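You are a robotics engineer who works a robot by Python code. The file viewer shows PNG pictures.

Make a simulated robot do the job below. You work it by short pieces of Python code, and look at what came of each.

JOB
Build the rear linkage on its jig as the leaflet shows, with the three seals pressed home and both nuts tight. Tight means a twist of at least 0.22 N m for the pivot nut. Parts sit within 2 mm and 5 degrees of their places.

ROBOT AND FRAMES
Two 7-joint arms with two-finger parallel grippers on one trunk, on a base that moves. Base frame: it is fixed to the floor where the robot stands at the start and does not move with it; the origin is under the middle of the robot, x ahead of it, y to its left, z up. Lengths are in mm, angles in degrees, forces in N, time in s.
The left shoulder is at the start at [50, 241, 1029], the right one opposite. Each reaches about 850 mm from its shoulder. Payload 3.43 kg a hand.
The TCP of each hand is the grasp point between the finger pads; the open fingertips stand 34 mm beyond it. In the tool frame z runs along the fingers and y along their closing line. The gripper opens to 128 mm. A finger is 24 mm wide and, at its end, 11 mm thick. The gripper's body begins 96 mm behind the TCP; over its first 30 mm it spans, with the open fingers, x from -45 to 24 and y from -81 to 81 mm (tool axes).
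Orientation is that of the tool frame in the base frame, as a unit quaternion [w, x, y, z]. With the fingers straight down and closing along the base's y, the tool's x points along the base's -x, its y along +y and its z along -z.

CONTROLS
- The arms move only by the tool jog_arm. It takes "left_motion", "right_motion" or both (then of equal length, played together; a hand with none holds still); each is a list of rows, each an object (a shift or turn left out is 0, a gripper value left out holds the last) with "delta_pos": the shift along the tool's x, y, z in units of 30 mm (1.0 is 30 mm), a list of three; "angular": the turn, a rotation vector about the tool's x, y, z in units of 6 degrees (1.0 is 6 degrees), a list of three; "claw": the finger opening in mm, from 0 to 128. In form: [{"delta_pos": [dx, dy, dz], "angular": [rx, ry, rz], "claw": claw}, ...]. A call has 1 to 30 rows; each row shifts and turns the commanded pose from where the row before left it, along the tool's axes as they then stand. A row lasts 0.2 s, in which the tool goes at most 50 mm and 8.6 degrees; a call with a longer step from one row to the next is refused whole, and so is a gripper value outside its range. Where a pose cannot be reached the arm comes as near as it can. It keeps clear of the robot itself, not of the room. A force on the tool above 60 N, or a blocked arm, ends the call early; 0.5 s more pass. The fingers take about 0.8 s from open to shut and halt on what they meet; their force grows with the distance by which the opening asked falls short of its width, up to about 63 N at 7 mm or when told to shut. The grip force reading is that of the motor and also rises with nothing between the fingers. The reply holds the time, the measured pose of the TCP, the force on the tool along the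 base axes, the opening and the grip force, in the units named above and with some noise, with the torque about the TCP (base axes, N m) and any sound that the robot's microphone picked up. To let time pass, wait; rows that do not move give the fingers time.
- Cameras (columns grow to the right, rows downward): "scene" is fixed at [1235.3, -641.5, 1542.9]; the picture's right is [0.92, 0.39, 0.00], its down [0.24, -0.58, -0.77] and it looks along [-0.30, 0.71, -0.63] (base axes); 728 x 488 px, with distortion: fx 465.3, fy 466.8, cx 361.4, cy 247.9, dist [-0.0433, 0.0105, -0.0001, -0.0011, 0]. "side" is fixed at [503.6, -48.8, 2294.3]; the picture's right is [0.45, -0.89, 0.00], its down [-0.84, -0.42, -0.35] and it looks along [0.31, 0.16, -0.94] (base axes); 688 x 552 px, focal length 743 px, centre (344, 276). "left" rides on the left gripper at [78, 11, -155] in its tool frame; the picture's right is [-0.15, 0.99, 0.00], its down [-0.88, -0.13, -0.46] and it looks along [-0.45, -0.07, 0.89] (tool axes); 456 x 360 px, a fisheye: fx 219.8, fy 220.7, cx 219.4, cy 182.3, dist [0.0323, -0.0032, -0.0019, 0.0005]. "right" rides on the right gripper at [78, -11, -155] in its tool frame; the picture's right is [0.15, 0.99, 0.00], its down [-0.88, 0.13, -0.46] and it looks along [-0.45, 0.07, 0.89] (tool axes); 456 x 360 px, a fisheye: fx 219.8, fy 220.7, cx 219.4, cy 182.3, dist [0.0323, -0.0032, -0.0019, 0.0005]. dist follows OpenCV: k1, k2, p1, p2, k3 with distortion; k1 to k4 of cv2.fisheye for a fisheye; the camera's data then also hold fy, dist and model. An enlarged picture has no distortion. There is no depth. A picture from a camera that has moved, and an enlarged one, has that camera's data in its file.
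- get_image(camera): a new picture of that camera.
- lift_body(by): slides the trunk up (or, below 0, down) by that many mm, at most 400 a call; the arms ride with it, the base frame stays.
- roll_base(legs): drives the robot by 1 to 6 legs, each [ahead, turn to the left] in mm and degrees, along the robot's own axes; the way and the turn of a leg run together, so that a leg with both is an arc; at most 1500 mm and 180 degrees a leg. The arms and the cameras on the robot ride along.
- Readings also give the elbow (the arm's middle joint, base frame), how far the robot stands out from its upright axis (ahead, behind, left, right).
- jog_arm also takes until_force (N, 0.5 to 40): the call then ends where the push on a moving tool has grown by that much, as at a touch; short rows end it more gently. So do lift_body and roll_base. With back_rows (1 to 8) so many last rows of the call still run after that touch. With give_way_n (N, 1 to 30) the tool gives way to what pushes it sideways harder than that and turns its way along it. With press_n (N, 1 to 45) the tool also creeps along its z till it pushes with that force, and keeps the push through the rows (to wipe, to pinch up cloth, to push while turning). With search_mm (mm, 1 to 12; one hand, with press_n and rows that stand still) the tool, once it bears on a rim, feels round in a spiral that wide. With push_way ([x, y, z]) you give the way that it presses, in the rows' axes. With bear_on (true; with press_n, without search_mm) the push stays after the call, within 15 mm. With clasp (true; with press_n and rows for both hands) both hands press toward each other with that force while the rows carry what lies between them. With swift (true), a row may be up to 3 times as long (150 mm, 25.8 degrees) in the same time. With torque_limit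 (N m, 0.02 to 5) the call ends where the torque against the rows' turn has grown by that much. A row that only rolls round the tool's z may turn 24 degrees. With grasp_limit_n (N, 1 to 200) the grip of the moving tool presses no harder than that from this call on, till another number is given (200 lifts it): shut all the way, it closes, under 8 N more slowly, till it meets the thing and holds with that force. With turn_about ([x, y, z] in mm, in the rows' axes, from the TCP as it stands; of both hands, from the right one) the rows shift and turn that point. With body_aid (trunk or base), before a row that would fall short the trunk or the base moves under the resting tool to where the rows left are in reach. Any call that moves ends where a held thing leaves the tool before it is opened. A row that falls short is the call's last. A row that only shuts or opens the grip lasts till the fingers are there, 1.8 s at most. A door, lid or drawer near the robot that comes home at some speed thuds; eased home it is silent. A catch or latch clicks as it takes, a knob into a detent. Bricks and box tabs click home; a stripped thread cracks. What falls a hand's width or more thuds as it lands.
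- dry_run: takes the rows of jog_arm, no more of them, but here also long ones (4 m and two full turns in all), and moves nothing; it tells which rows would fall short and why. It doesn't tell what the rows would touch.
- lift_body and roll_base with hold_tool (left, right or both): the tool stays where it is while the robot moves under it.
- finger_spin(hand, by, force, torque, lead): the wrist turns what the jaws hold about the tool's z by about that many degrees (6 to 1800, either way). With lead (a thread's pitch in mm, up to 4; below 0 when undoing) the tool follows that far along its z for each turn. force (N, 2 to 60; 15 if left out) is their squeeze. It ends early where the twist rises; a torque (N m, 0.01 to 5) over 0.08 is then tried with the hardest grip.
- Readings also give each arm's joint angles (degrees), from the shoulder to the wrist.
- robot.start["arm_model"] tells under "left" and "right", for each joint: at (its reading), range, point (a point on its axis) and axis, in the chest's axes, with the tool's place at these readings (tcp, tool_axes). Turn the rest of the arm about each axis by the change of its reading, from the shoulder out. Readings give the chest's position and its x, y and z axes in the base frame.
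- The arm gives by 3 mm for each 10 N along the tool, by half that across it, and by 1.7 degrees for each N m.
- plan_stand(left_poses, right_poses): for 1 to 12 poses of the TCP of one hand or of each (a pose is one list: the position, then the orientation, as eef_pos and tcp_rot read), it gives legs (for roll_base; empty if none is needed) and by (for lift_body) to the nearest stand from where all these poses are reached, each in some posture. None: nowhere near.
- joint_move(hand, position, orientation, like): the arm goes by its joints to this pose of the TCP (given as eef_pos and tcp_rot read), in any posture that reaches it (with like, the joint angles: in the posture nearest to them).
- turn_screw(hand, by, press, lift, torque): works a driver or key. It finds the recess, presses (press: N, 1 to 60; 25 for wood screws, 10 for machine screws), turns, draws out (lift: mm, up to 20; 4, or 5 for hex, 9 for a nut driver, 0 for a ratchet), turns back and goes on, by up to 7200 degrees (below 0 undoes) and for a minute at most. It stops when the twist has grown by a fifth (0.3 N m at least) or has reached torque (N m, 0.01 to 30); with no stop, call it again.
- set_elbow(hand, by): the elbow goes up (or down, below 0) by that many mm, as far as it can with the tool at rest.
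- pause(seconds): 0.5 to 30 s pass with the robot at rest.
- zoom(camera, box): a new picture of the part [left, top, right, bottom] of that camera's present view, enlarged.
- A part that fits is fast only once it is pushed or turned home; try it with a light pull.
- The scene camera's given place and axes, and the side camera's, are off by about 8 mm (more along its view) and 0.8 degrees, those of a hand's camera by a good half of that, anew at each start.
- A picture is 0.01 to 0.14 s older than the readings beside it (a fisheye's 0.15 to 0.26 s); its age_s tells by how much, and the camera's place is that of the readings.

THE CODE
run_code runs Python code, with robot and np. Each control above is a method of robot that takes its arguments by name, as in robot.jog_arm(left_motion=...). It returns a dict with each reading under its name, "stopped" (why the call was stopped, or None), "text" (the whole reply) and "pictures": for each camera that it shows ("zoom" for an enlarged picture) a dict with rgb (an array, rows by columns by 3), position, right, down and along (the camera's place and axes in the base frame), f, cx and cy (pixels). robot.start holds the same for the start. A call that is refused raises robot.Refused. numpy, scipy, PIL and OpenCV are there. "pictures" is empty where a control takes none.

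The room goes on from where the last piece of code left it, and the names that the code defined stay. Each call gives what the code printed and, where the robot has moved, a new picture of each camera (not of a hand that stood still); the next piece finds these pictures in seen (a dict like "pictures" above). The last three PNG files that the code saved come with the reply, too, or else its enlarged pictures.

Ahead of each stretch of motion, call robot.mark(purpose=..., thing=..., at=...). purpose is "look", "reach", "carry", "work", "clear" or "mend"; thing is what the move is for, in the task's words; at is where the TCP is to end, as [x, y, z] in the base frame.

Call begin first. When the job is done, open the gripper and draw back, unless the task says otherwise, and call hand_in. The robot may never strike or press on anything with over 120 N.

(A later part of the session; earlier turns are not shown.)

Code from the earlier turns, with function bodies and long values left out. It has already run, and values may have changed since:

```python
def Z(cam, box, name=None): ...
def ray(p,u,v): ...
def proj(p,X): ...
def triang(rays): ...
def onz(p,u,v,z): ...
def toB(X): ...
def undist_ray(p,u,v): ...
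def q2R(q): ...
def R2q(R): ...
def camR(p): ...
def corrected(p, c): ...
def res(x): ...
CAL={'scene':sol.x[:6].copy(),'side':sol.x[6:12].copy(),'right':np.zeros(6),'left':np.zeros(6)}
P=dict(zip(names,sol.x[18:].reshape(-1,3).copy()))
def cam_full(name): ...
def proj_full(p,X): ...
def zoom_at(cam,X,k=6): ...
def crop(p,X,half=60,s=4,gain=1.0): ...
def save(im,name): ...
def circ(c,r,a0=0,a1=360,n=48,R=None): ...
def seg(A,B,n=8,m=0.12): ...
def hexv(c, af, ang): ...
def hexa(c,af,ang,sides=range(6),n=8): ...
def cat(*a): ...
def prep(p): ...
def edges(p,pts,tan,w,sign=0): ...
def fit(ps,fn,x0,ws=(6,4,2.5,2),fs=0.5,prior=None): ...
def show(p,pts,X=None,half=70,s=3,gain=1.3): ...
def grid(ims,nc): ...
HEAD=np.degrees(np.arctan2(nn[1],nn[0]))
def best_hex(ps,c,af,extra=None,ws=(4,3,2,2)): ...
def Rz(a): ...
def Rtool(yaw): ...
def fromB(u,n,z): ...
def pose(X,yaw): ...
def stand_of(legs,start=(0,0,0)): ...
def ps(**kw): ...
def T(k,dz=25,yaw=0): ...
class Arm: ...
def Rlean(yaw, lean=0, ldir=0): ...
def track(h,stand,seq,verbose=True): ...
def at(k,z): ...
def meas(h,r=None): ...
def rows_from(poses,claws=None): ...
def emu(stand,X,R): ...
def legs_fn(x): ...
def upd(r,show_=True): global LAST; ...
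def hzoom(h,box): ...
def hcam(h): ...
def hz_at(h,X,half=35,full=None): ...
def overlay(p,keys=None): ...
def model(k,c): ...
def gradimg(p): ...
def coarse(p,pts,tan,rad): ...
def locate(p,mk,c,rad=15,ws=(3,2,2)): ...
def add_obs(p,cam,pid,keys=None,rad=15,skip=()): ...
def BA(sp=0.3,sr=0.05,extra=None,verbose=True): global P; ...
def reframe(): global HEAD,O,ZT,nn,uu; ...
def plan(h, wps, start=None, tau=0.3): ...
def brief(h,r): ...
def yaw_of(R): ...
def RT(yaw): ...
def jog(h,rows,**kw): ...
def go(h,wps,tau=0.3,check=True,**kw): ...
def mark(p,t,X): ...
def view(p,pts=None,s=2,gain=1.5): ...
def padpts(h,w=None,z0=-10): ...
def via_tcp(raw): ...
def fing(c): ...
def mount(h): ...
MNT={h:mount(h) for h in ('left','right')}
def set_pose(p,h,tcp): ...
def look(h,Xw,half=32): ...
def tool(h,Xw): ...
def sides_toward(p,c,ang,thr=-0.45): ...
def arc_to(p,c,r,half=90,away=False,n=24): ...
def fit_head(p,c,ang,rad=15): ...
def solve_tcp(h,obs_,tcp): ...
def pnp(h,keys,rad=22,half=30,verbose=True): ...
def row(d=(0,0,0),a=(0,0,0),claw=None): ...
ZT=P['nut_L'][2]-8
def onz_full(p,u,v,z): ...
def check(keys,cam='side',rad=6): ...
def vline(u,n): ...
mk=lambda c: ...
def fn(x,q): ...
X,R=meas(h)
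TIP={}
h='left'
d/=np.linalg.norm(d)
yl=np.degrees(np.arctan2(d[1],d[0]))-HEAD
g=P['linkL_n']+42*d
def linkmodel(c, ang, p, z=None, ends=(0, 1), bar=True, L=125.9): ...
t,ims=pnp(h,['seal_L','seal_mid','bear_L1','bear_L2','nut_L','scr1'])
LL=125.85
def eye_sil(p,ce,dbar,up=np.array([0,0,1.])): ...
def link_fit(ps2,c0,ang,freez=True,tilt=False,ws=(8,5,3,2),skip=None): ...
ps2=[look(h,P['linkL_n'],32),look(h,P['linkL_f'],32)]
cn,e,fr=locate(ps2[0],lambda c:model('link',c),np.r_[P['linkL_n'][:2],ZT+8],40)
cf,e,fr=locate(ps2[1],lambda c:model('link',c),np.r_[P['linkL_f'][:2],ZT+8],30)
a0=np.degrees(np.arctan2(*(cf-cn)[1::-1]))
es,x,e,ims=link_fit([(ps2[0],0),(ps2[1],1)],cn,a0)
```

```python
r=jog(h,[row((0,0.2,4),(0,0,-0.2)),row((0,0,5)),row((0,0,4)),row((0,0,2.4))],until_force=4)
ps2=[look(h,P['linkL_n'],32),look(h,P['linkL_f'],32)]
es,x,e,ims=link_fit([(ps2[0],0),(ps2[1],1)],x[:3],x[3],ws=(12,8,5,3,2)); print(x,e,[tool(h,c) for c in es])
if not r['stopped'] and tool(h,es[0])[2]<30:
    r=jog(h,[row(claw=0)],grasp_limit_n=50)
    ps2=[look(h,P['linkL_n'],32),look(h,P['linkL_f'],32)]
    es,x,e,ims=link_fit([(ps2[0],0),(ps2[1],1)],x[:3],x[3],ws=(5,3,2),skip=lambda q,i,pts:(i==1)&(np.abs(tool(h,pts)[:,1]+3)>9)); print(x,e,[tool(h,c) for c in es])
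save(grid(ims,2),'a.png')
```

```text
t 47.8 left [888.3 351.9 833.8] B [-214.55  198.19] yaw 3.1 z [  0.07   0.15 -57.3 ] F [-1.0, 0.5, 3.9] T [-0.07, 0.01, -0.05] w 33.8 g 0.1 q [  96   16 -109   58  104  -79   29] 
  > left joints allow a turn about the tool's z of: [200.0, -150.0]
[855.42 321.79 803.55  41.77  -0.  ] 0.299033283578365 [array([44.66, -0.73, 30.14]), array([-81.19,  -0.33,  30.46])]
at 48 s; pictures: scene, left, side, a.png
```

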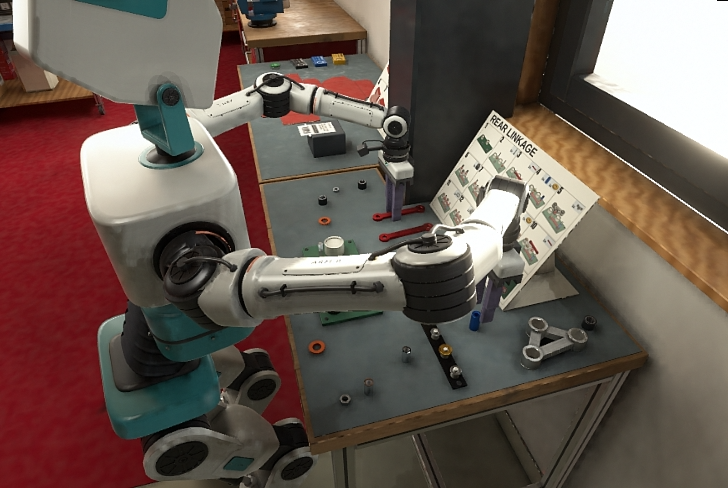

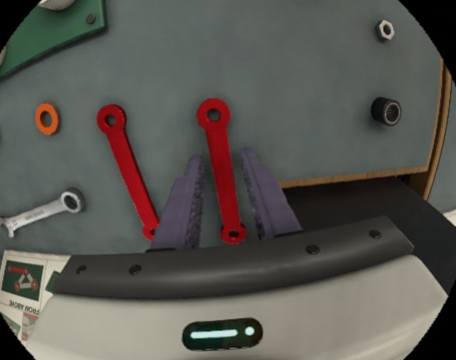

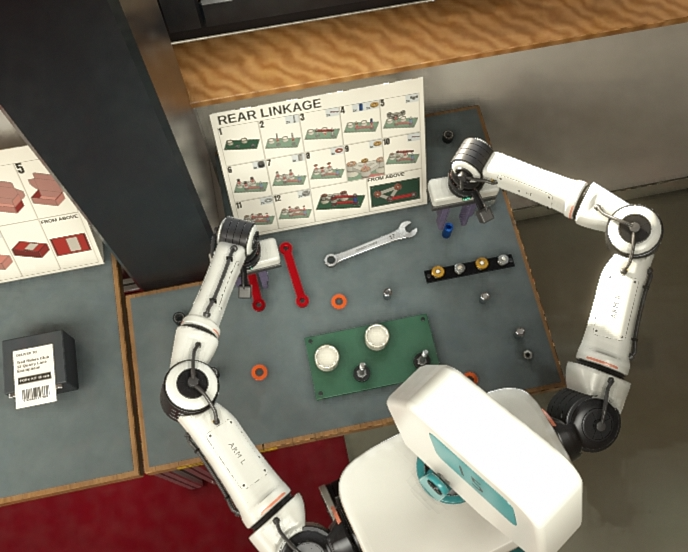

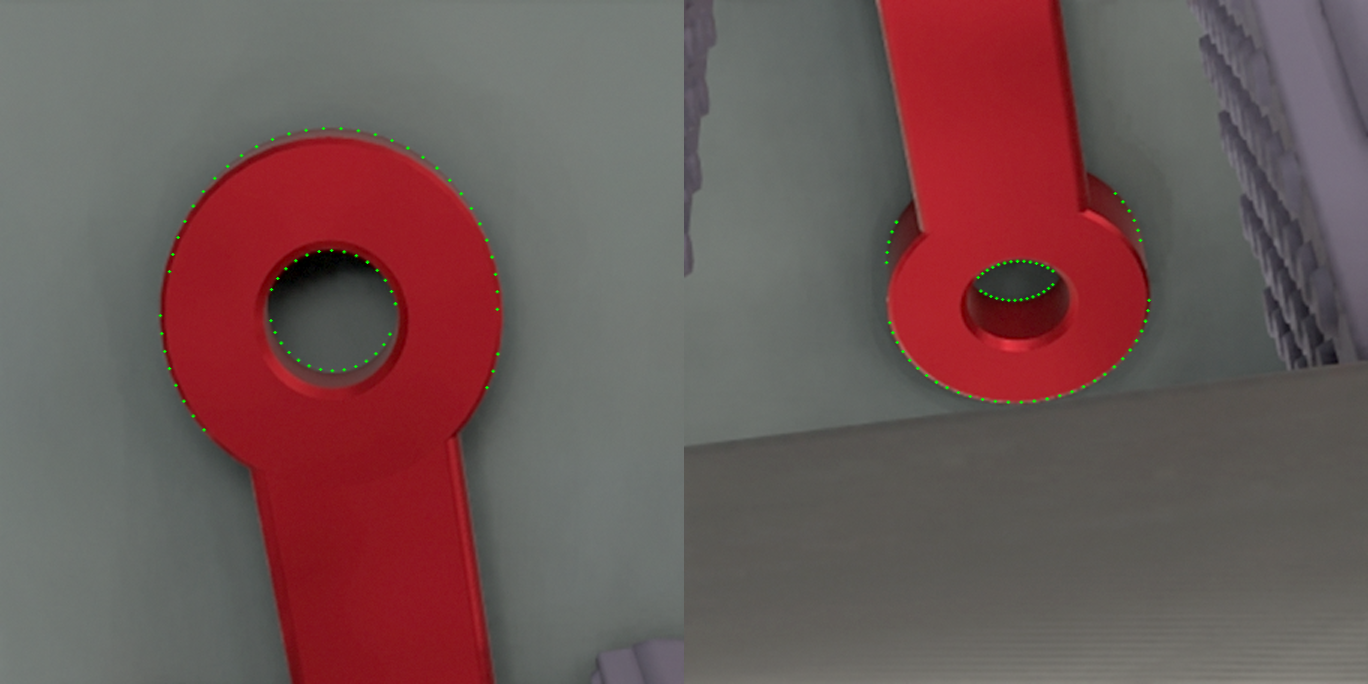

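```python
cn,cf=P['linkL_n'].copy(),P['linkL_f'].copy()
ps_=zoom_at('scene',np.r_[g[:2],ZT+10])
# hand pose in the map from the link itself
X,R=meas(h); shift=np.r_[(cn+cf)[:2]/2,ZT+8]-(es[0]+es[1])/2; print('map - reading',shift)
pts=padpts(h)+shift
p=look(h,X+R@[0,0,34],36)
save(grid([show(ps_,pts,np.r_[g[:2],ZT+10],90,5,1.8),view(p,padpts(h),2,1.8)],2),'a.png')
```

```text
map - reading [ 2.58  2.42 -0.63]
at 48 s; pictures: a.png
```

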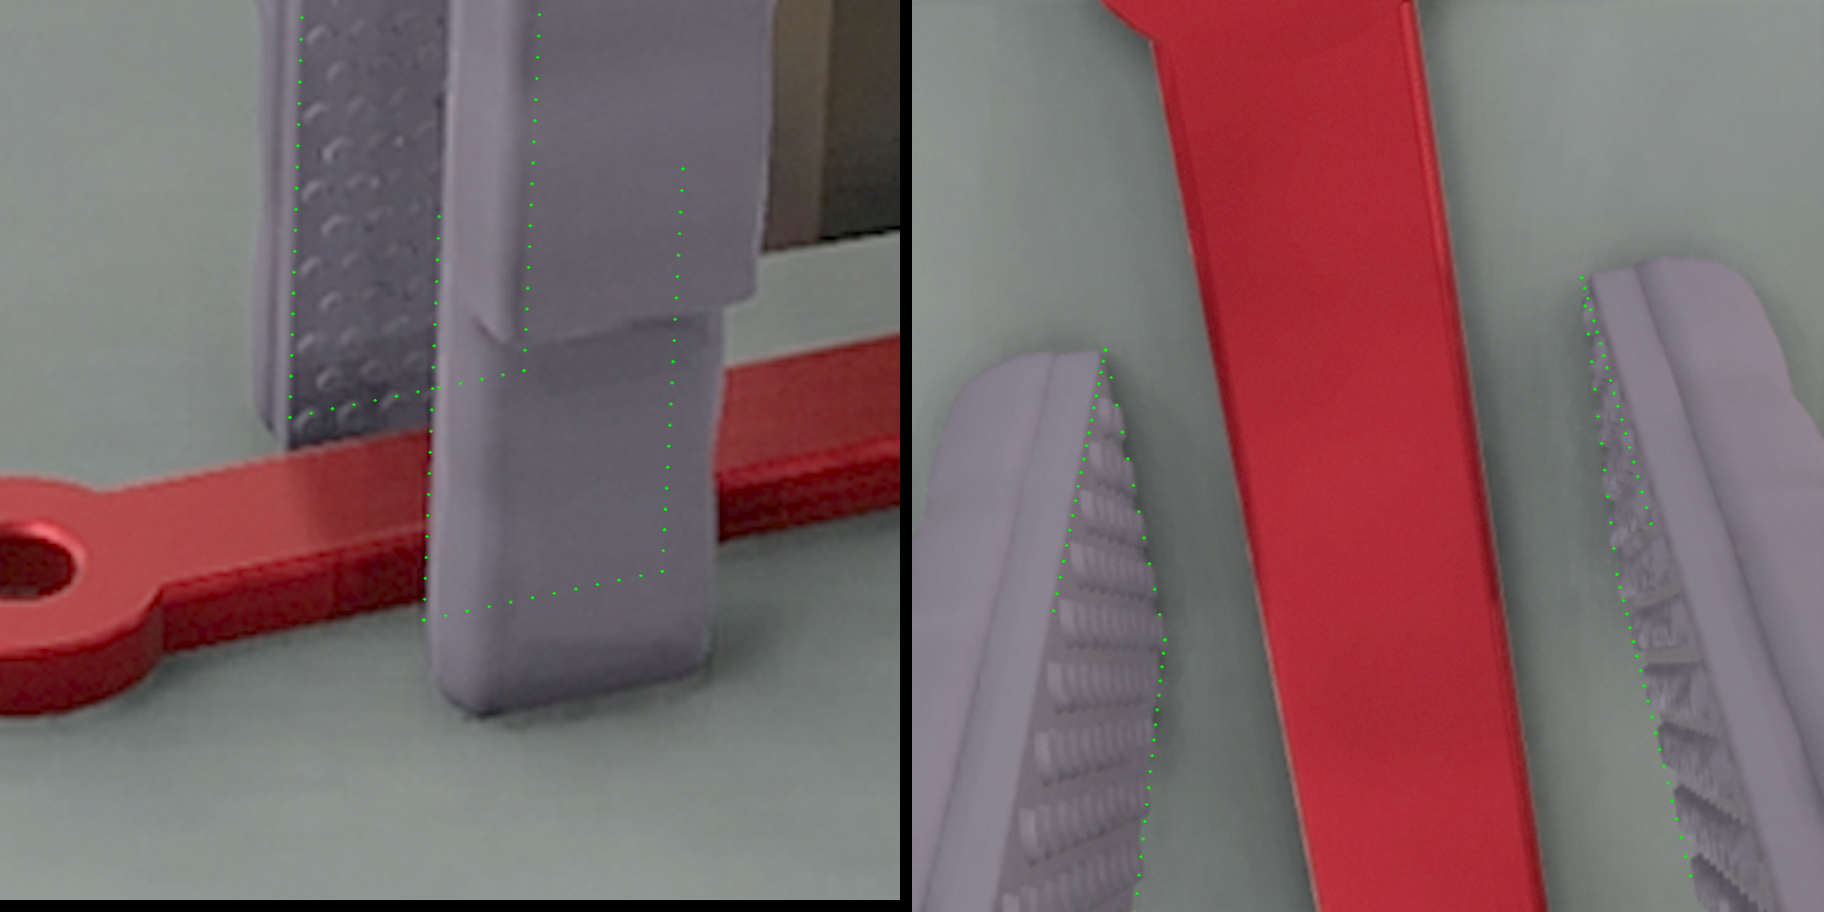

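```python
for hh in MNT: MNT[hh]=(MNT[hh][0]+[1.8,0,-4.3],MNT[hh][1])
DS=np.array([-4.8,-1.0,4.5])
for k in P: P[k]=P[k]+DS
for k in TIP: TIP[k]=TIP[k]+DS
for cam in ('scene','side'): CAL[cam]=CAL[cam]+np.r_[0,0,0,camR(robot.start['pictures'][cam]).T@DS]
reframe(); ZT=P['nut_L'][2]-8; print(ZT)
r=jog(h,[row((0,-0.55,-2.0)),row(claw=0)],grasp_limit_n=50)
ps2=[look(h,P['linkL_n'],32),look(h,P['linkL_f'],32)]
cn,e,fr=locate(ps2[0],lambda c:model('link',c),np.r_[P['linkL_n'][:2],ZT+8],40)
es,x,e,ims=link_fit([(ps2[0],0),(ps2[1],1)],cn,x[3],ws=(8,5,3,2),skip=lambda q,i,pts:(i==1)&(np.abs(tool(h,pts)[:,1]+3)>9)); print(x,e,[tool(h,c) for c in es])
LINK_T=[tool(h,c) for c in es]
save(grid(ims,2),'a.png')
```

```text
799.4152532477591
t 49.5 left [889.2 351.4 833.4] B [-212.23  203.84] yaw 3.1 z [  0.07   0.15 -57.3 ] F [0.3, -0.4, 1.1] T [0.11, -0.13, -0.02] w 16.9 g 43.1 q [  96   16 -109   58  104  -79   29] 
  > left joints allow a turn about the tool's z of: [200.0, -150.0]
[853.75 320.   809.02  41.51  -0.  ] 0.32033740183244513 [array([47.42,  0.01, 24.26]), array([-78.43,  -0.15,  24.59])]
at 50 s; pictures: scene, left, side, a.png
```

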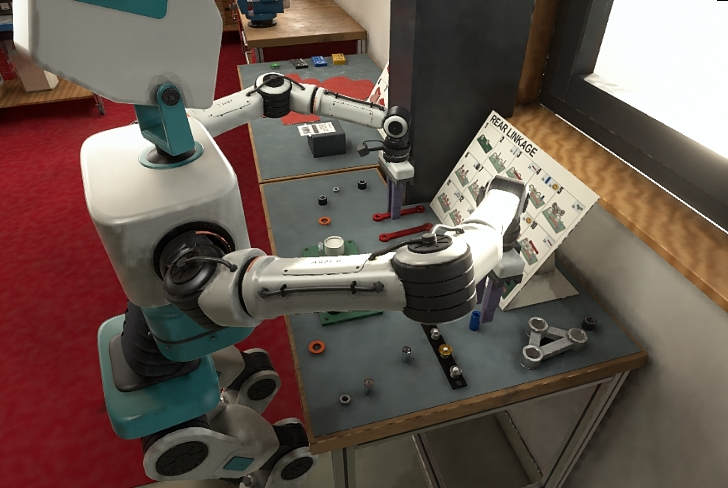

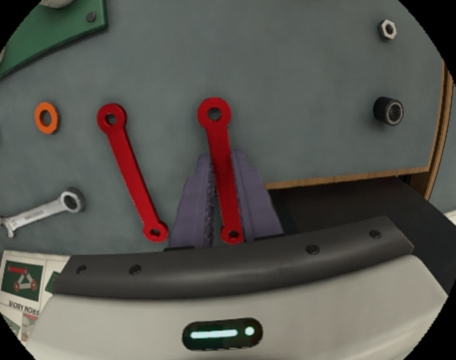

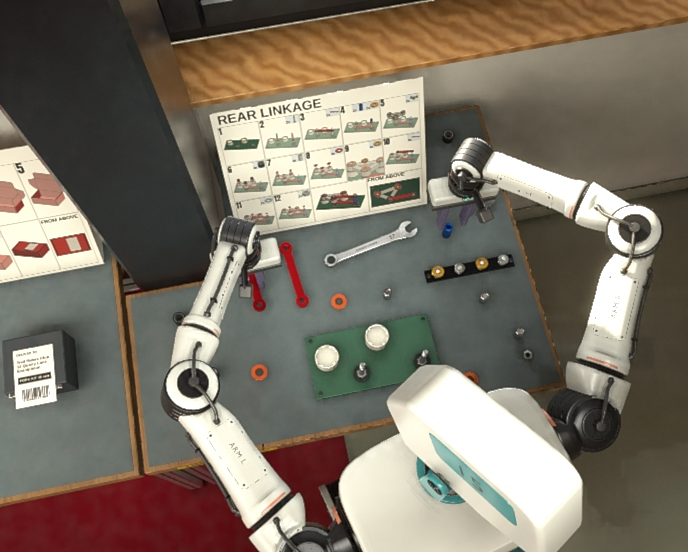

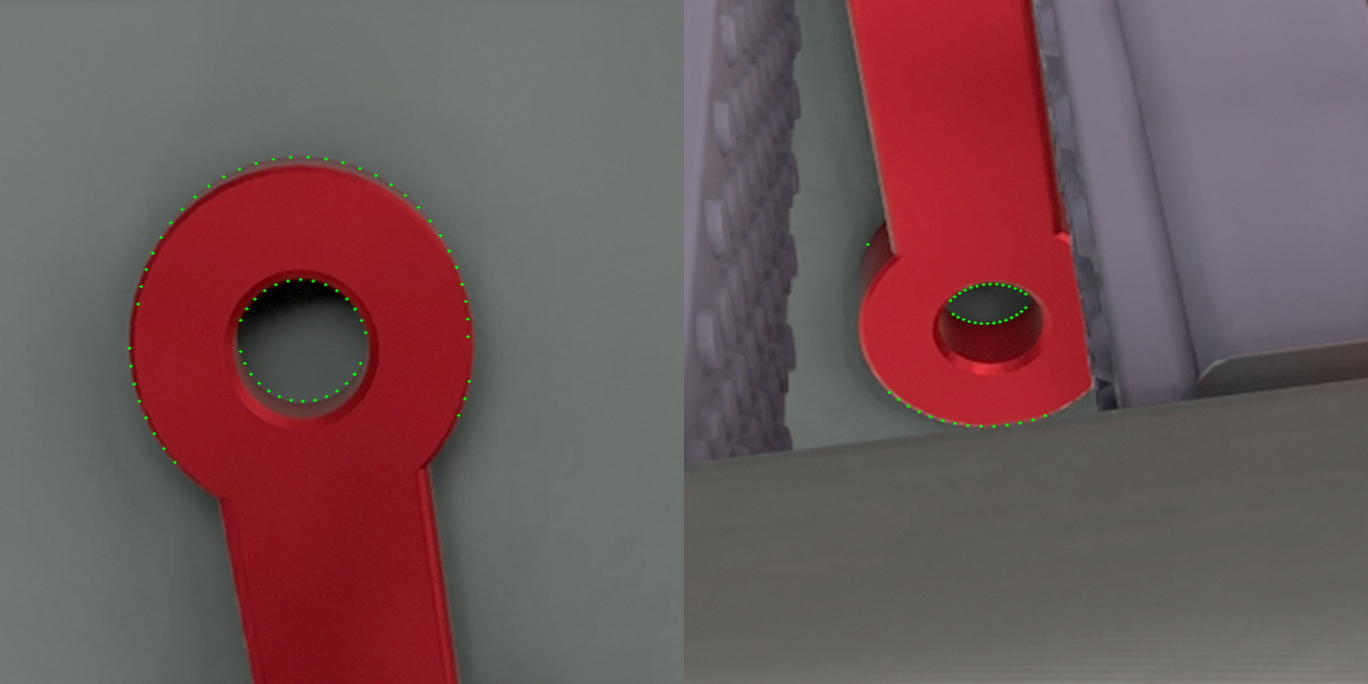

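```python
X,R=meas(h)
dj=TIP['sockQ']-TIP['sockP']; yj=np.degrees(np.arctan2(dj[1],dj[0]))-HEAD; dj/=np.linalg.norm(dj); print(yj)
tg=TIP['sockP']+47.4*dj; zt=TIP['sockP'][2]
mark('carry','lower link',np.r_[tg[:2],P['sockP'][2]+34])
r=go(h,[dict(X=X+[0,0,45],v=130),dict(X=fromB(-150,125,945),R=RT(-25),v=200),dict(X=np.r_[tg[:2],zt+55],R=RT(yj),v=200),dict(X=np.r_[tg[:2],zt+39],v=60)])
X,R=meas(h); ew=[X+R@c for c in LINK_T]
ps2=[look(h,ew[0],32),look(h,ew[1],32)]
skipf=lambda q,i,pts:(i==1)&(np.abs(tool(h,pts)[:,1]+3)>9)
es,x,e,ims=link_fit([(ps2[0],0),(ps2[1],1)],ew[0],HEAD+yaw_of(R),ws=(5,3,2),skip=skipf); print(x,e,[tool(h,c) for c in es])
t,_=pnp(h,['seal_L','seal_mid','cupA','cupB','scr1','scr3','linkR_n','seal_R'])
sc=[zoom_at('scene',TIP['sockP']),zoom_at('side',TIP['sockQ'])]
save(grid(ims+[crop(sc[0],TIP['sockP'],68,5,1.4)[0],crop(sc[1],TIP['sockQ'],68,5,1.4)[0]],2),'a.png')
```

```text
-90.08762099771222
t 53.5 left [844.9  23.3 934.6] B [ 17.14 -34.91] yaw -90.0 z [  0.16  -0.2  -57.3 ] F [0.1, -0.3, -1.2] T [0.0, -0.03, -0.01] w 16.9 g 43.0 q [110   8 -93 110 108 -83  -3] 
  > left joints allow a turn about the tool's z of: [170.0, -210.0]
[815.47  60.4  910.27 -51.54  -0.  ] 0.5162323865931586 [array([47.47,  0.03, 24.12]), array([-78.38,   0.04,  24.68])]
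pnp 6 [844.75  21.75 935.53] d [-0.15 -1.55  0.93  0.29 -0.18 -0.05] sd [0.34 0.26 0.35 0.12 0.13 0.03] max px 0.8 z [  0.33   0.09 -57.3 ]
at 54 s; pictures: scene, left, side, a.png
```

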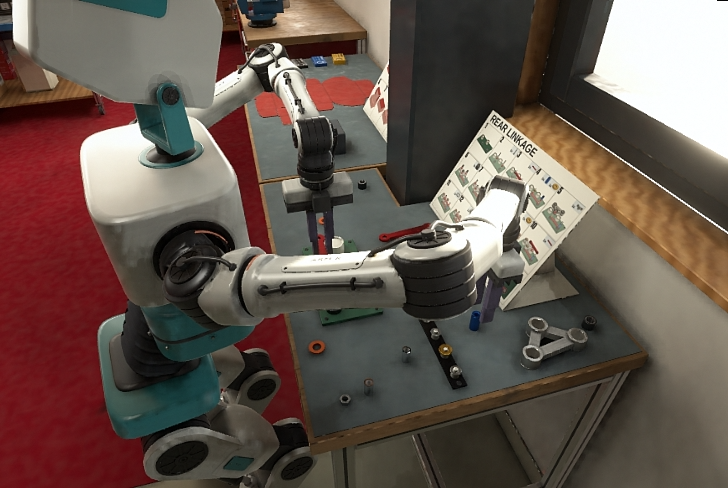

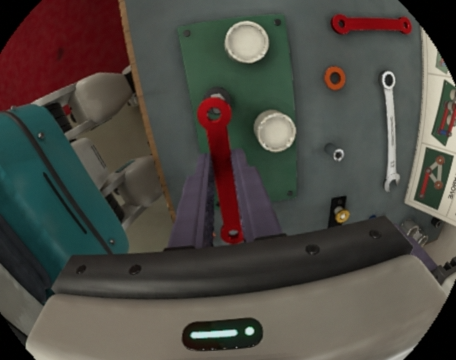

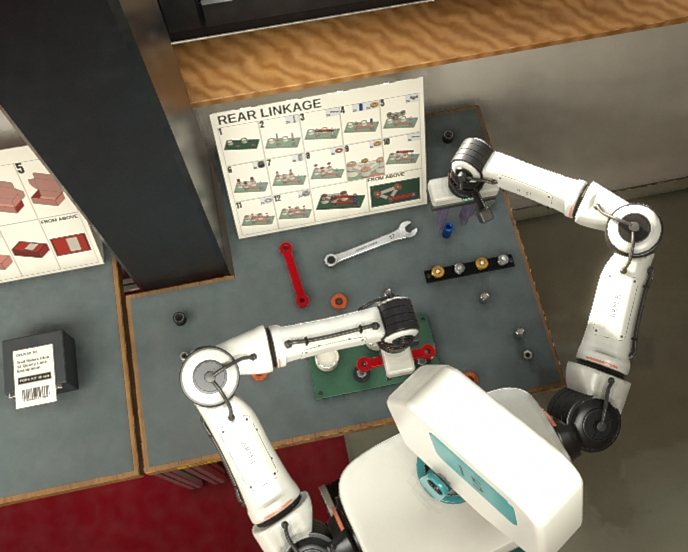

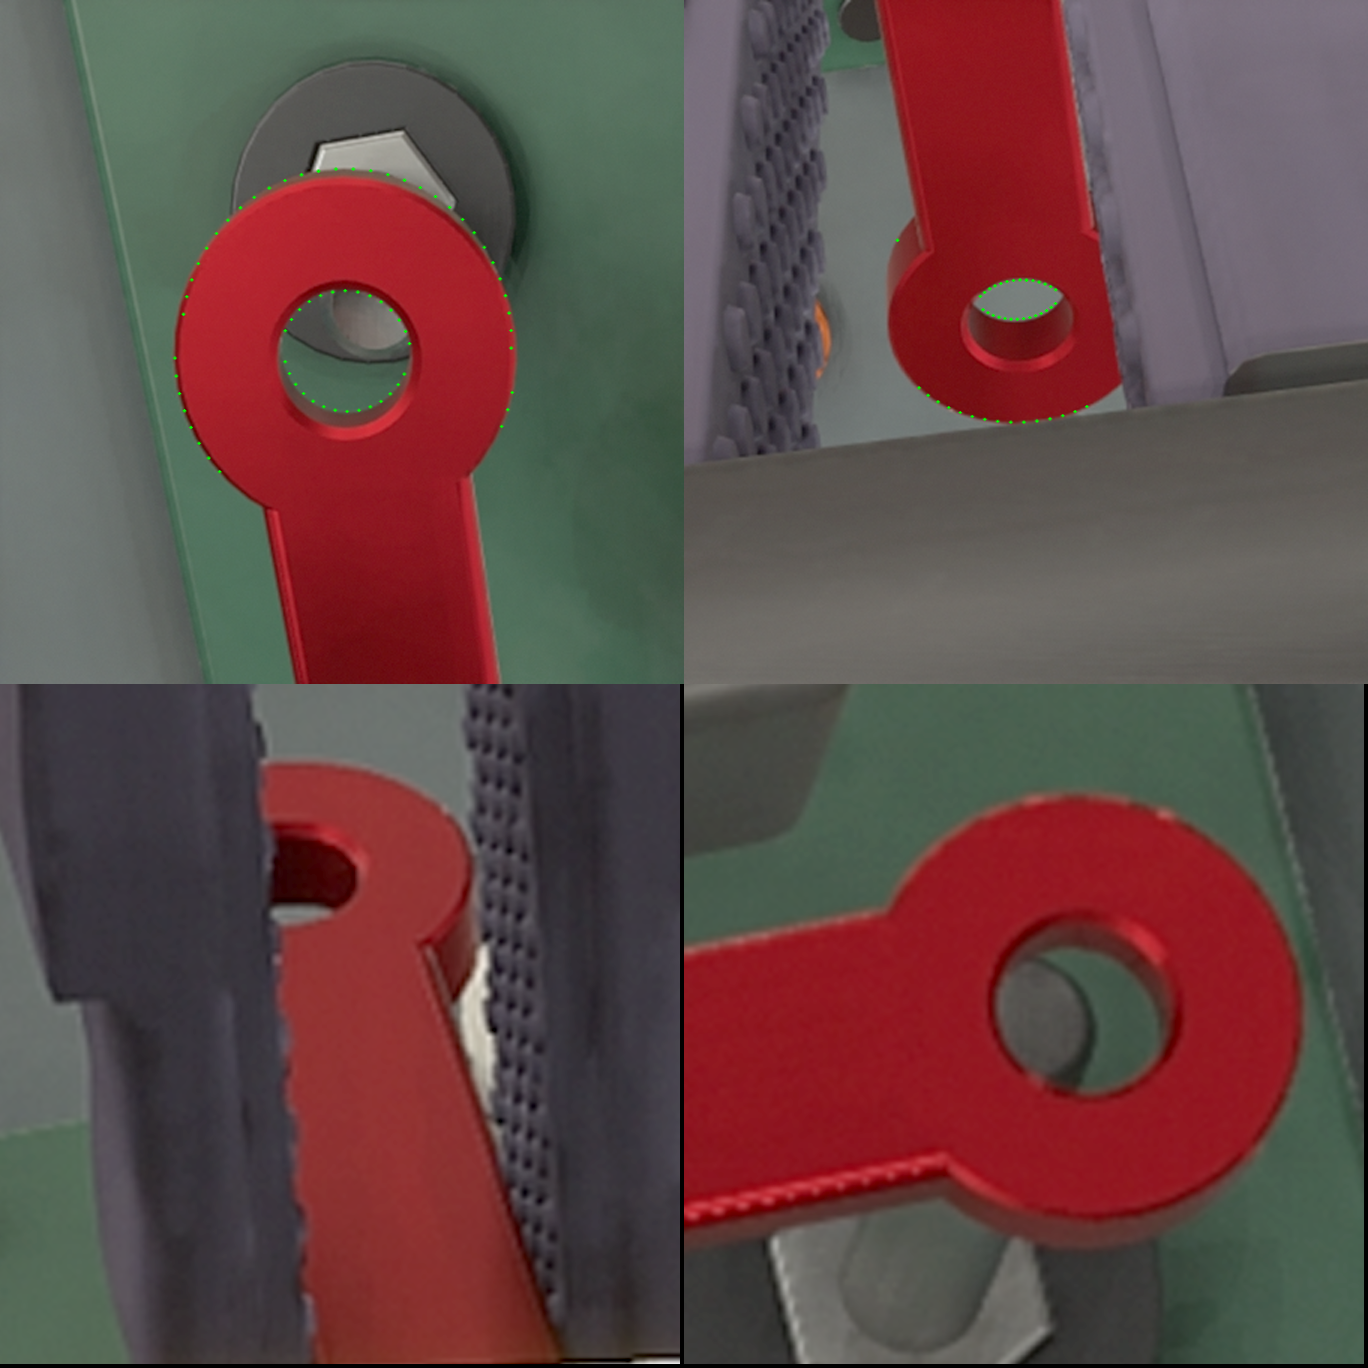

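```python
def repose(q,t): return dict(set_pose(q['raw'],q['cam'],t),raw=q['raw'],cam=q['cam'])
ph=[repose(q,t) for q in ps2]
ew=[t[0]+t[1]@tool(h,c) for c in es]
cs,e,fr=locate(ph[0],lambda c:arc_to(ph[0],c,17.0,75,n=40),P['sockP'],6); print('sockP seen',cs-P['sockP'],e)
sd=[zoom_at('side',ew[0]),zoom_at('side',ew[1])]
es2,x2,e,ims=link_fit([(sd[0],0),(sd[1],1)],ew[0],x[3],freez=False,ws=(4,3,2)); print('side only',[toB(c) for c in es2],e)
print('hand only',[toB(c) for c in ew]); print('tips',toB(TIP['sockP']),toB(TIP['sockQ']))
es3,x3,e,ims=link_fit([(ph[0],0),(ph[1],1),(sd[0],0),(sd[1],1)],ew[0],x[3],tilt=True,ws=(4,3,2),skip=lambda q,i,pts:(q['cam']=='left')&(i==1)&(np.abs(((pts-t[0])@t[1])[:,1]+3)>9)); print('joint',[toB(c) for c in es3],x3[3:],e)
save(grid(ims,2),'a.png')
```

```text
sockP seen [ 0.36 -0.54  0.  ] 0.30899908920698504
side only [array([-28.93, -36.8 , 911.3 ]), array([ 96.92, -37.1 , 911.3 ])] 0.2981185248988246
hand only [array([-29.15, -35.78, 911.3 ]), array([ 96.7 , -35.87, 911.04])]
tips [-30.44 -33.13 893.2 ] [ 95.57 -33.32 893.2 ]
joint [array([-29.13, -35.82, 910.82]), array([ 96.72, -36.77, 910.78])] [-51.97  -0.02] 0.7367070165952917
at 54 s; pictures: none, as the robot has not moved
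```

```python
q=ph[0]
def tipsil(q,c): return arc_to(q,c-[0,0,1.5],4.95,80,True,30)
def inside(q,pts,ce):
    ok=np.ones(len(pts),bool)
    for dz in (0.8,7.2):
        w=np.array([onz(q,*uv,ce[2]-dz) for uv in proj(q,pts)]); ok&=np.linalg.norm((w-ce)[:,:2],axis=1)<4.9
    return ok
res_=[];ims=[]
for q,k,ce in [(ph[0],'sockP',ew[0]),(sd[0],'sockP',es2[0]),(sd[1],'sockQ',es2[1])]:
    full_=lambda c:cat(tipsil(q,c),circ(c,3.65,n=30))
    m=inside(q,full_(TIP[k])[0],ce)
    mk=lambda c:tuple(a[m] for a in full_(c))
    c,e,fr=locate(q,mk,TIP[k],0,ws=(6,4,3,2)); print(q['cam'],k,m.sum(),toB(c),e,'eye->tip',(toB(c)-toB(ce)))
    ims.append(show(q,mk(c)[0],c,50,5,1.5))
save(grid(ims,3),'b.png')
```

```text
left sockP 32 [-30.42 -32.95 893.2 ] 0.43910667844352236 eye->tip [ -1.27   2.83 -18.1 ]
side sockP 26 [-30.97 -33.51 893.2 ] 0.4581955755729178 eye->tip [ -2.04   3.29 -18.1 ]
side sockQ 27 [ 95.2  -33.94 893.2 ] 0.4593533228070893 eye->tip [ -1.72   3.16 -18.1 ]
at 54 s; pictures: b.png
```

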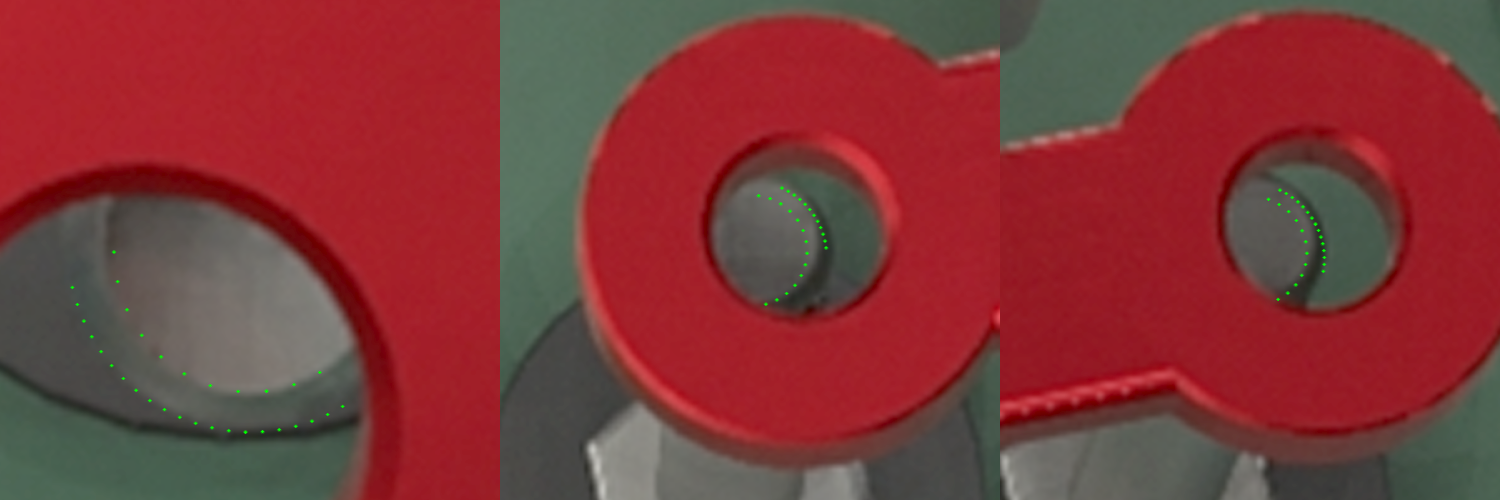

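```python
z0=meas(h)[0][2]
r=jog(h,[row((1.35,2.9,2.5)),row((0,0,3))]+[row((0,0,3))]*4+[row((0,0,4.5))]*2,until_force=3.5)
print(z0-meas(h)[0][2])
X,R=meas(h); ew=[X+R@c for c in LINK_T]
save(grid([view(look(h,ew[0],32),None,1.2),view(look(h,ew[1],32),None,1.2)],2),'a.png')
```

```text
t 55.5 left [846.4  27.6 908.4] B [ 14.71 -31.06] yaw -90.0 z [  0.16  -0.2  -57.3 ] F [-0.2, 0.2, -1.1] T [-0.01, 0.03, 0.03] w 16.9 g 42.8 q [107   8 -96 111 105 -81  -3] 
  > left joints allow a turn about the tool's z of: [170.0, -210.0]
26.200000000000045
at 55 s; pictures: scene, left, side, a.png
```

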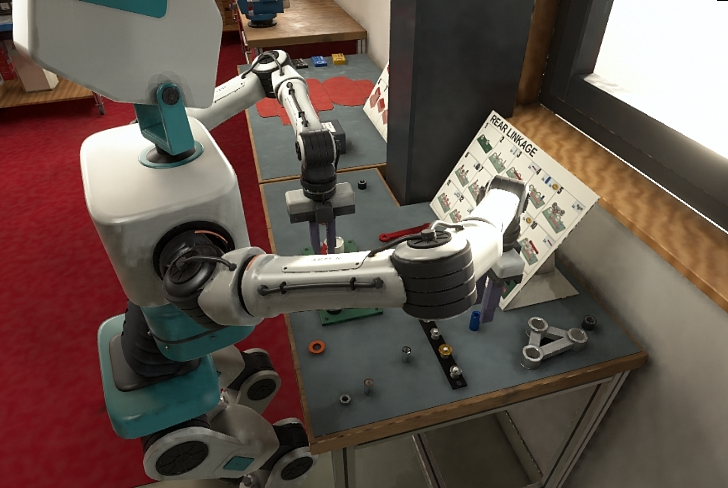

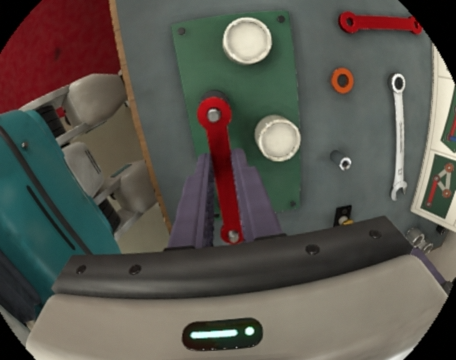

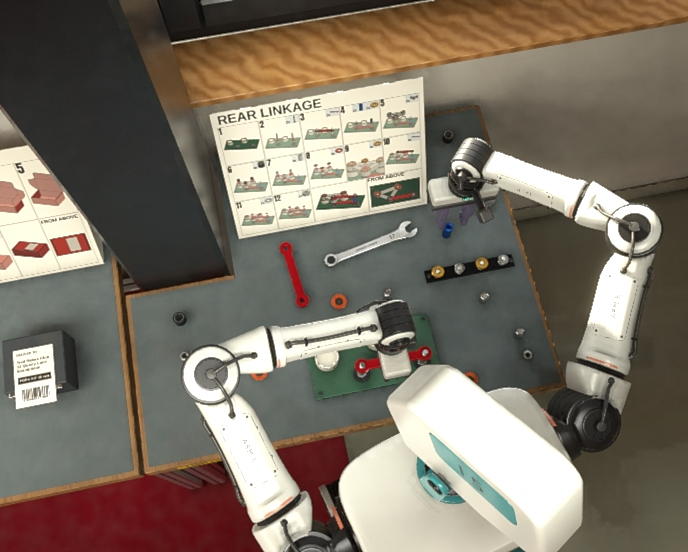

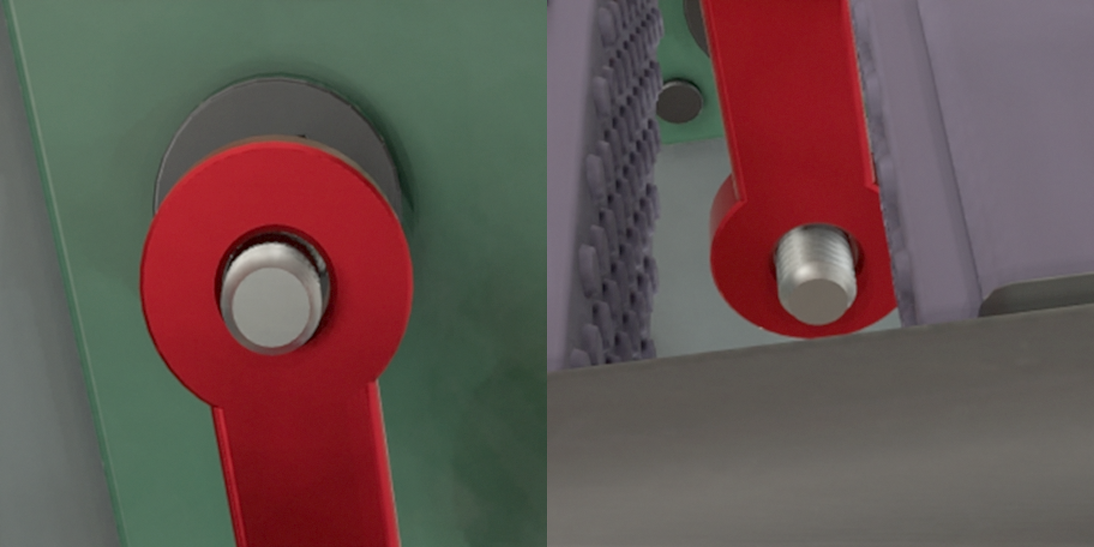

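```python
z0=meas(h)[0][2]
r=jog(h,[row((0,-0.02,5))]*10+[row((0,0,2.5))]*4,until_force=6)
print(z0-meas(h)[0][2])
X,R=meas(h); ew=[X+R@c for c in LINK_T]
ps2=[look(h,ew[0],32),look(h,ew[1],32)]
es,x,e,ims=link_fit([(ps2[0],0),(ps2[1],1)],ew[0],HEAD+yaw_of(R),ws=(5,3,2),skip=skipf); print(x,e,[tool(h,c) for c in es],P['sockP'][2])
save(grid([view(ps2[0],None,1.2),view(ps2[1],None,1.2),crop(zoom_at('scene',P['sockQ']),P['sockQ'],68,4,1.4)[0]],3),'a.png')
```

```text
t 58.7 left [845.6  27.6 855.6] B [ 14.21 -31.68] yaw -89.9 z [  0.21  -0.1  -57.3 ] F [0.3, 0.2, 0.2] T [0.0, -0.01, 0.02] w 16.9 g 43.1 q [ 103    7 -102  112   98  -76   -1] STOP stopped in row 14 (left hand): the force on the tool changed by as much as was asked; the commanded pose now lies on the row's line, as far along as the tool got
  > left joints allow a turn about the tool's z of: [170.0, -200.0]
  > stopped in row 14 (left hand): the force on the tool changed by as much as was asked; the commanded pose now lies on the row's line, as far along as the tool got
52.799999999999955
[816.09  64.71 831.23 -51.43  -0.  ] 0.27711513738587457 [array([47.5 ,  0.02, 24.2 ]), array([-78.35,   0.05,  24.65])] 820.5006053573403
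at 59 s; pictures: scene, left, side, a.png
```

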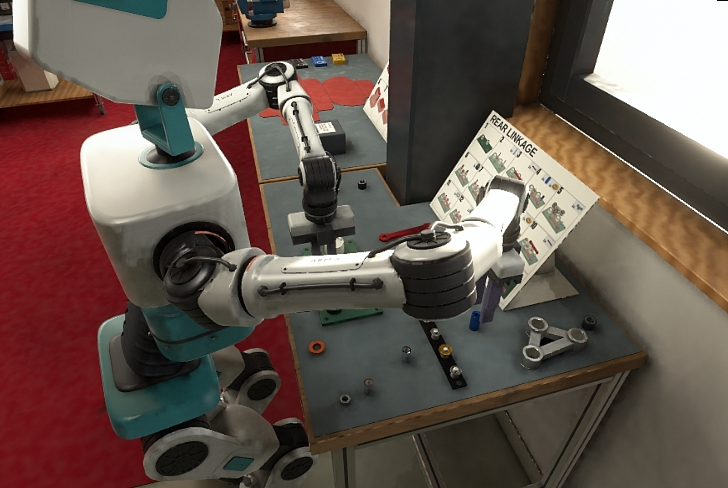

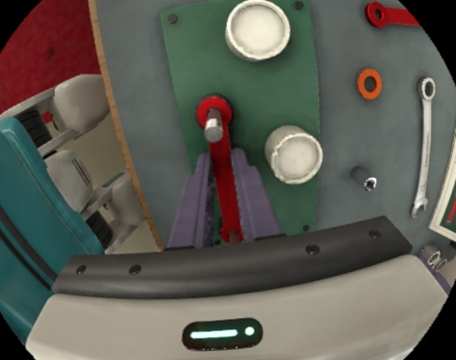

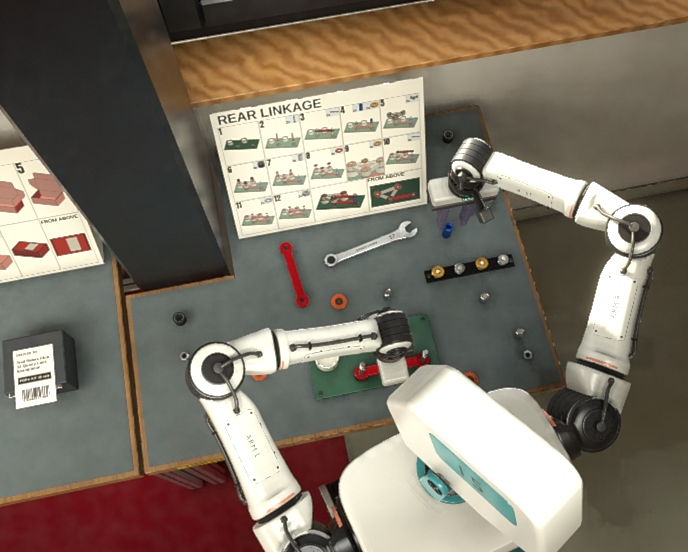

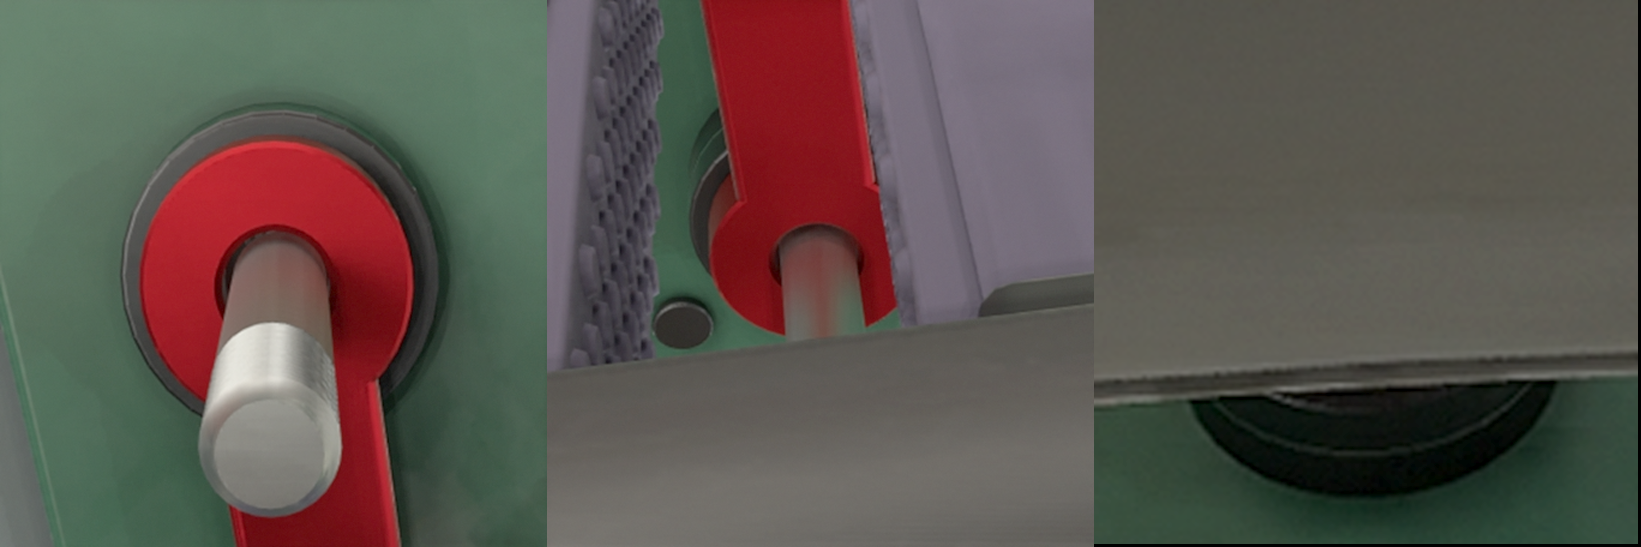

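```python
X,R=meas(h)
mark('clear','lower link',at('bear_L1',866))
jog(h,[row(claw=28)])
r=go(h,[dict(X=X+[0,0,110],v=170),dict(X=at('bear_L1',935),R=RT(-70),claw=44,v=220),dict(X=at('bear_L1',866),v=160)])
h='right'
def cyl_sil(p,c,r,hgt,ch=0.5,near=True,far=True,sides=True,zs=None):
    # c: centre of the top face; outline of an upright cylinder
    c=np.asarray(c,float);out=[]
    if far: out.append(arc_to(p,c-[0,0,ch],r,80,True,24))
    if near: out.append(arc_to(p,c-[0,0,hgt-ch],r,80,False,24))
    if sides:
        d=p['position']-c; a=np.arctan2(d[1],d[0]); b=np.arccos(min(0.99,r/np.linalg.norm(d[:2])))
        z0,z1=zs or (0,hgt)
        for s_ in (1,-1):
            o=r*np.array([np.cos(a+s_*b),np.sin(a+s_*b),0]); out.append(seg(c+o-[0,0,z0],c+o-[0,0,z1],8))
    return cat(*out)
p=look(h,P['spacer']-[0,0,15],32)
c,e,fr=locate(p,lambda c:cyl_sil(p,c,10,40),P['spacer'],40,ws=(4,3,2)); print(c,e,fr,tool(h,c))
x,e,n=fit(p,lambda x,q:cyl_sil(q,x[:3],x[3],x[4]),np.r_[c,10,40],ws=(3,2),prior=lambda y:[(y[2]-c[2])/1.0]); print(x,e)
t,_=pnp(h,['gold1','gold2','wash1','wash2','seal_mid','rk3','linkR_n'])
save(view(p,cyl_sil(p,c,10,40)[0],1.3),'a.png')
```

```text
t 59.5 left [845.5  27.6 855.6] B [ 14.15 -31.76] yaw -89.9 z [  0.21  -0.1  -57.3 ] F [0.1, -0.2, 0.0] T [-0.03, 0.01, 0.01] w 27.9 g 0.0 q [ 103    7 -102  112   98  -76   -1] 
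  > left joints allow a turn about the tool's z of: [170.0, -200.0]
t 63.2 left [681.3 333.3 866.4] B [-327.36   29.79] yaw -70.4 z [ -0.17  -0.19 -57.3 ] F [-0.4, 0.4, -0.1] T [0.0, -0.03, -0.02] w 44.0 g 0.0 q [ 102   57 -104  105   95  -85  -38] 
  > left joints allow a turn about the tool's z of: [130.0, -210.0]
[1182.64   37.04  840.13] 0.31692864332294424 0.78125 [ 3.75  4.8  45.9 ]
[1182.68   37.1   840.13    9.98   42.34] 0.20664975758692772
pnp 7 [1188.51   34.1   884.39] d [-0.29 -1.4  -1.61 -0.03 -0.16 -0.06] sd [0.12 0.14 0.17 0.09 0.08 0.03] max px 1.9 z [ -0.13   0.11 -57.3 ]
at 63 s; pictures: scene, left, side, a.png
```

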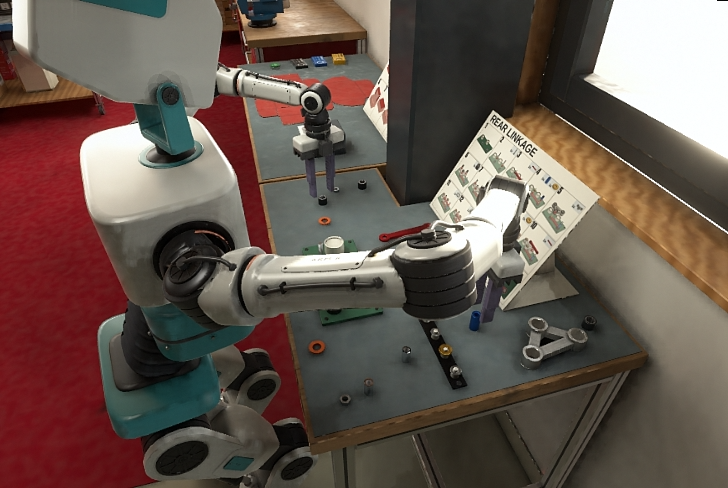

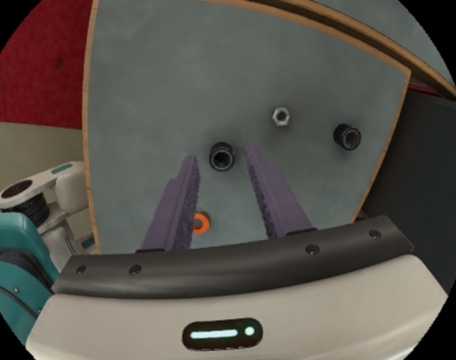

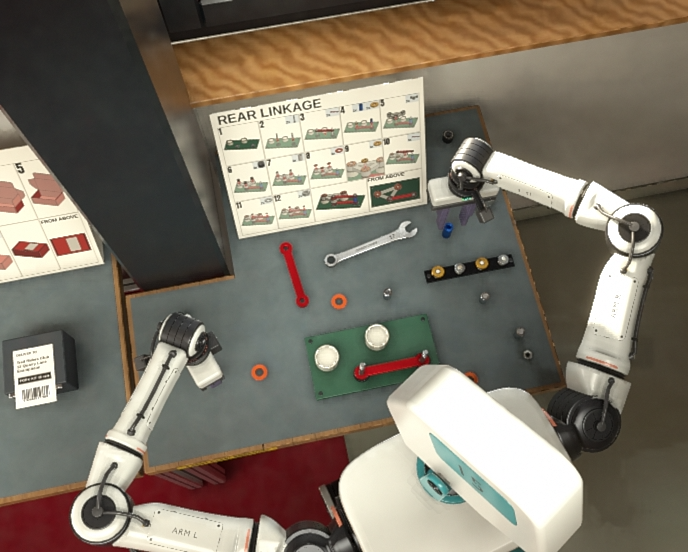

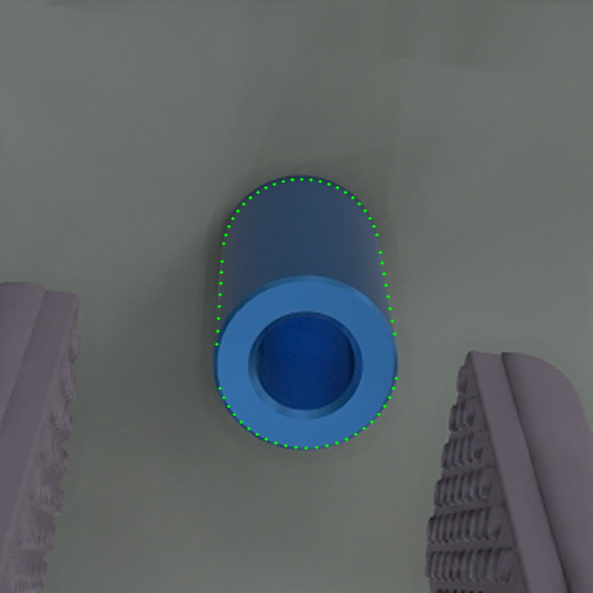

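```python
def down_to(h,dxy,dz,claw=None,v=80,first=0.45,R=None):
    X,R0=meas(h); lat=R0@np.r_[dxy,0]; lat[2]=0
    w=[dict(X=X+lat-[0,0,dz*first],v=v),dict(X=X+lat-[0,0,dz],v=v)]
    if claw is not None: w[0]['claw']=claw
    if R is not None: w[0]['R']=R
    return w
mark('reach','blue spacer',at('spacer',852))
r=go(h,down_to(h,(3.2,4.8),32.5,claw=32),tau=0.15)
p=look(h,P['spacer']-[0,0,15],32)
c,e,fr=locate(p,lambda c:cyl_sil(p,c,10,41),P['spacer'],40,ws=(4,3,2)); off=tool(h,c); print(c,e,fr,off)
if abs(off[1])<3 and abs(off[0])<3:
    r=jog(h,([row((off[0],off[1],0))] if abs(off[1])>0.6 else [])+[row(claw=0)],grasp_limit_n=30)
    p=look(h,P['spacer']-[0,0,15],32)
    mk=lambda c:cat(cyl_sil(p,c,10,41,sides=False,far=False),circ(c-[0,0,0.8],5.4,n=30))
    c,e,fr=locate(p,mk,c,14,ws=(4,3,2)); off=tool(h,c); print(c,e,fr,off)
    save(view(p,mk(c)[0],1.3),'a.png')
```

```text
t 64.8 right [1180.9   37.5  852.8] B [215.   237.03] yaw -0.0 z [ -0.25   0.03 -57.3 ] F [-0.3, -0.4, 0.6] T [0.01, -0.01, 0.01] w 31.7 g 0.0 q [ 110   43 -122   85  -73   74 -131] 
  > right joints allow a turn about the tool's z of: [310.0, -40.0]
[1181.07   37.24  840.13] 0.5577636438289153 1.0 [-0.01 -0.35 12.67]
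t 66.1 right [1180.8   37.6  852.8] B [214.86 237.02] yaw -0.0 z [ -0.25   0.03 -57.3 ] F [-0.3, -0.4, -0.4] T [0.01, 0.0, 0.04] w 18.6 g 31.4 q [ 110   43 -122   85  -73   74 -131] 
  > right joints allow a turn about the tool's z of: [310.0, -40.0]
[1180.72   37.52  840.13] 0.39168866274254827 0.8148148148148148 [ 0.07 -0.06 12.67]
at 66 s; pictures: scene, right, side, a.png
```

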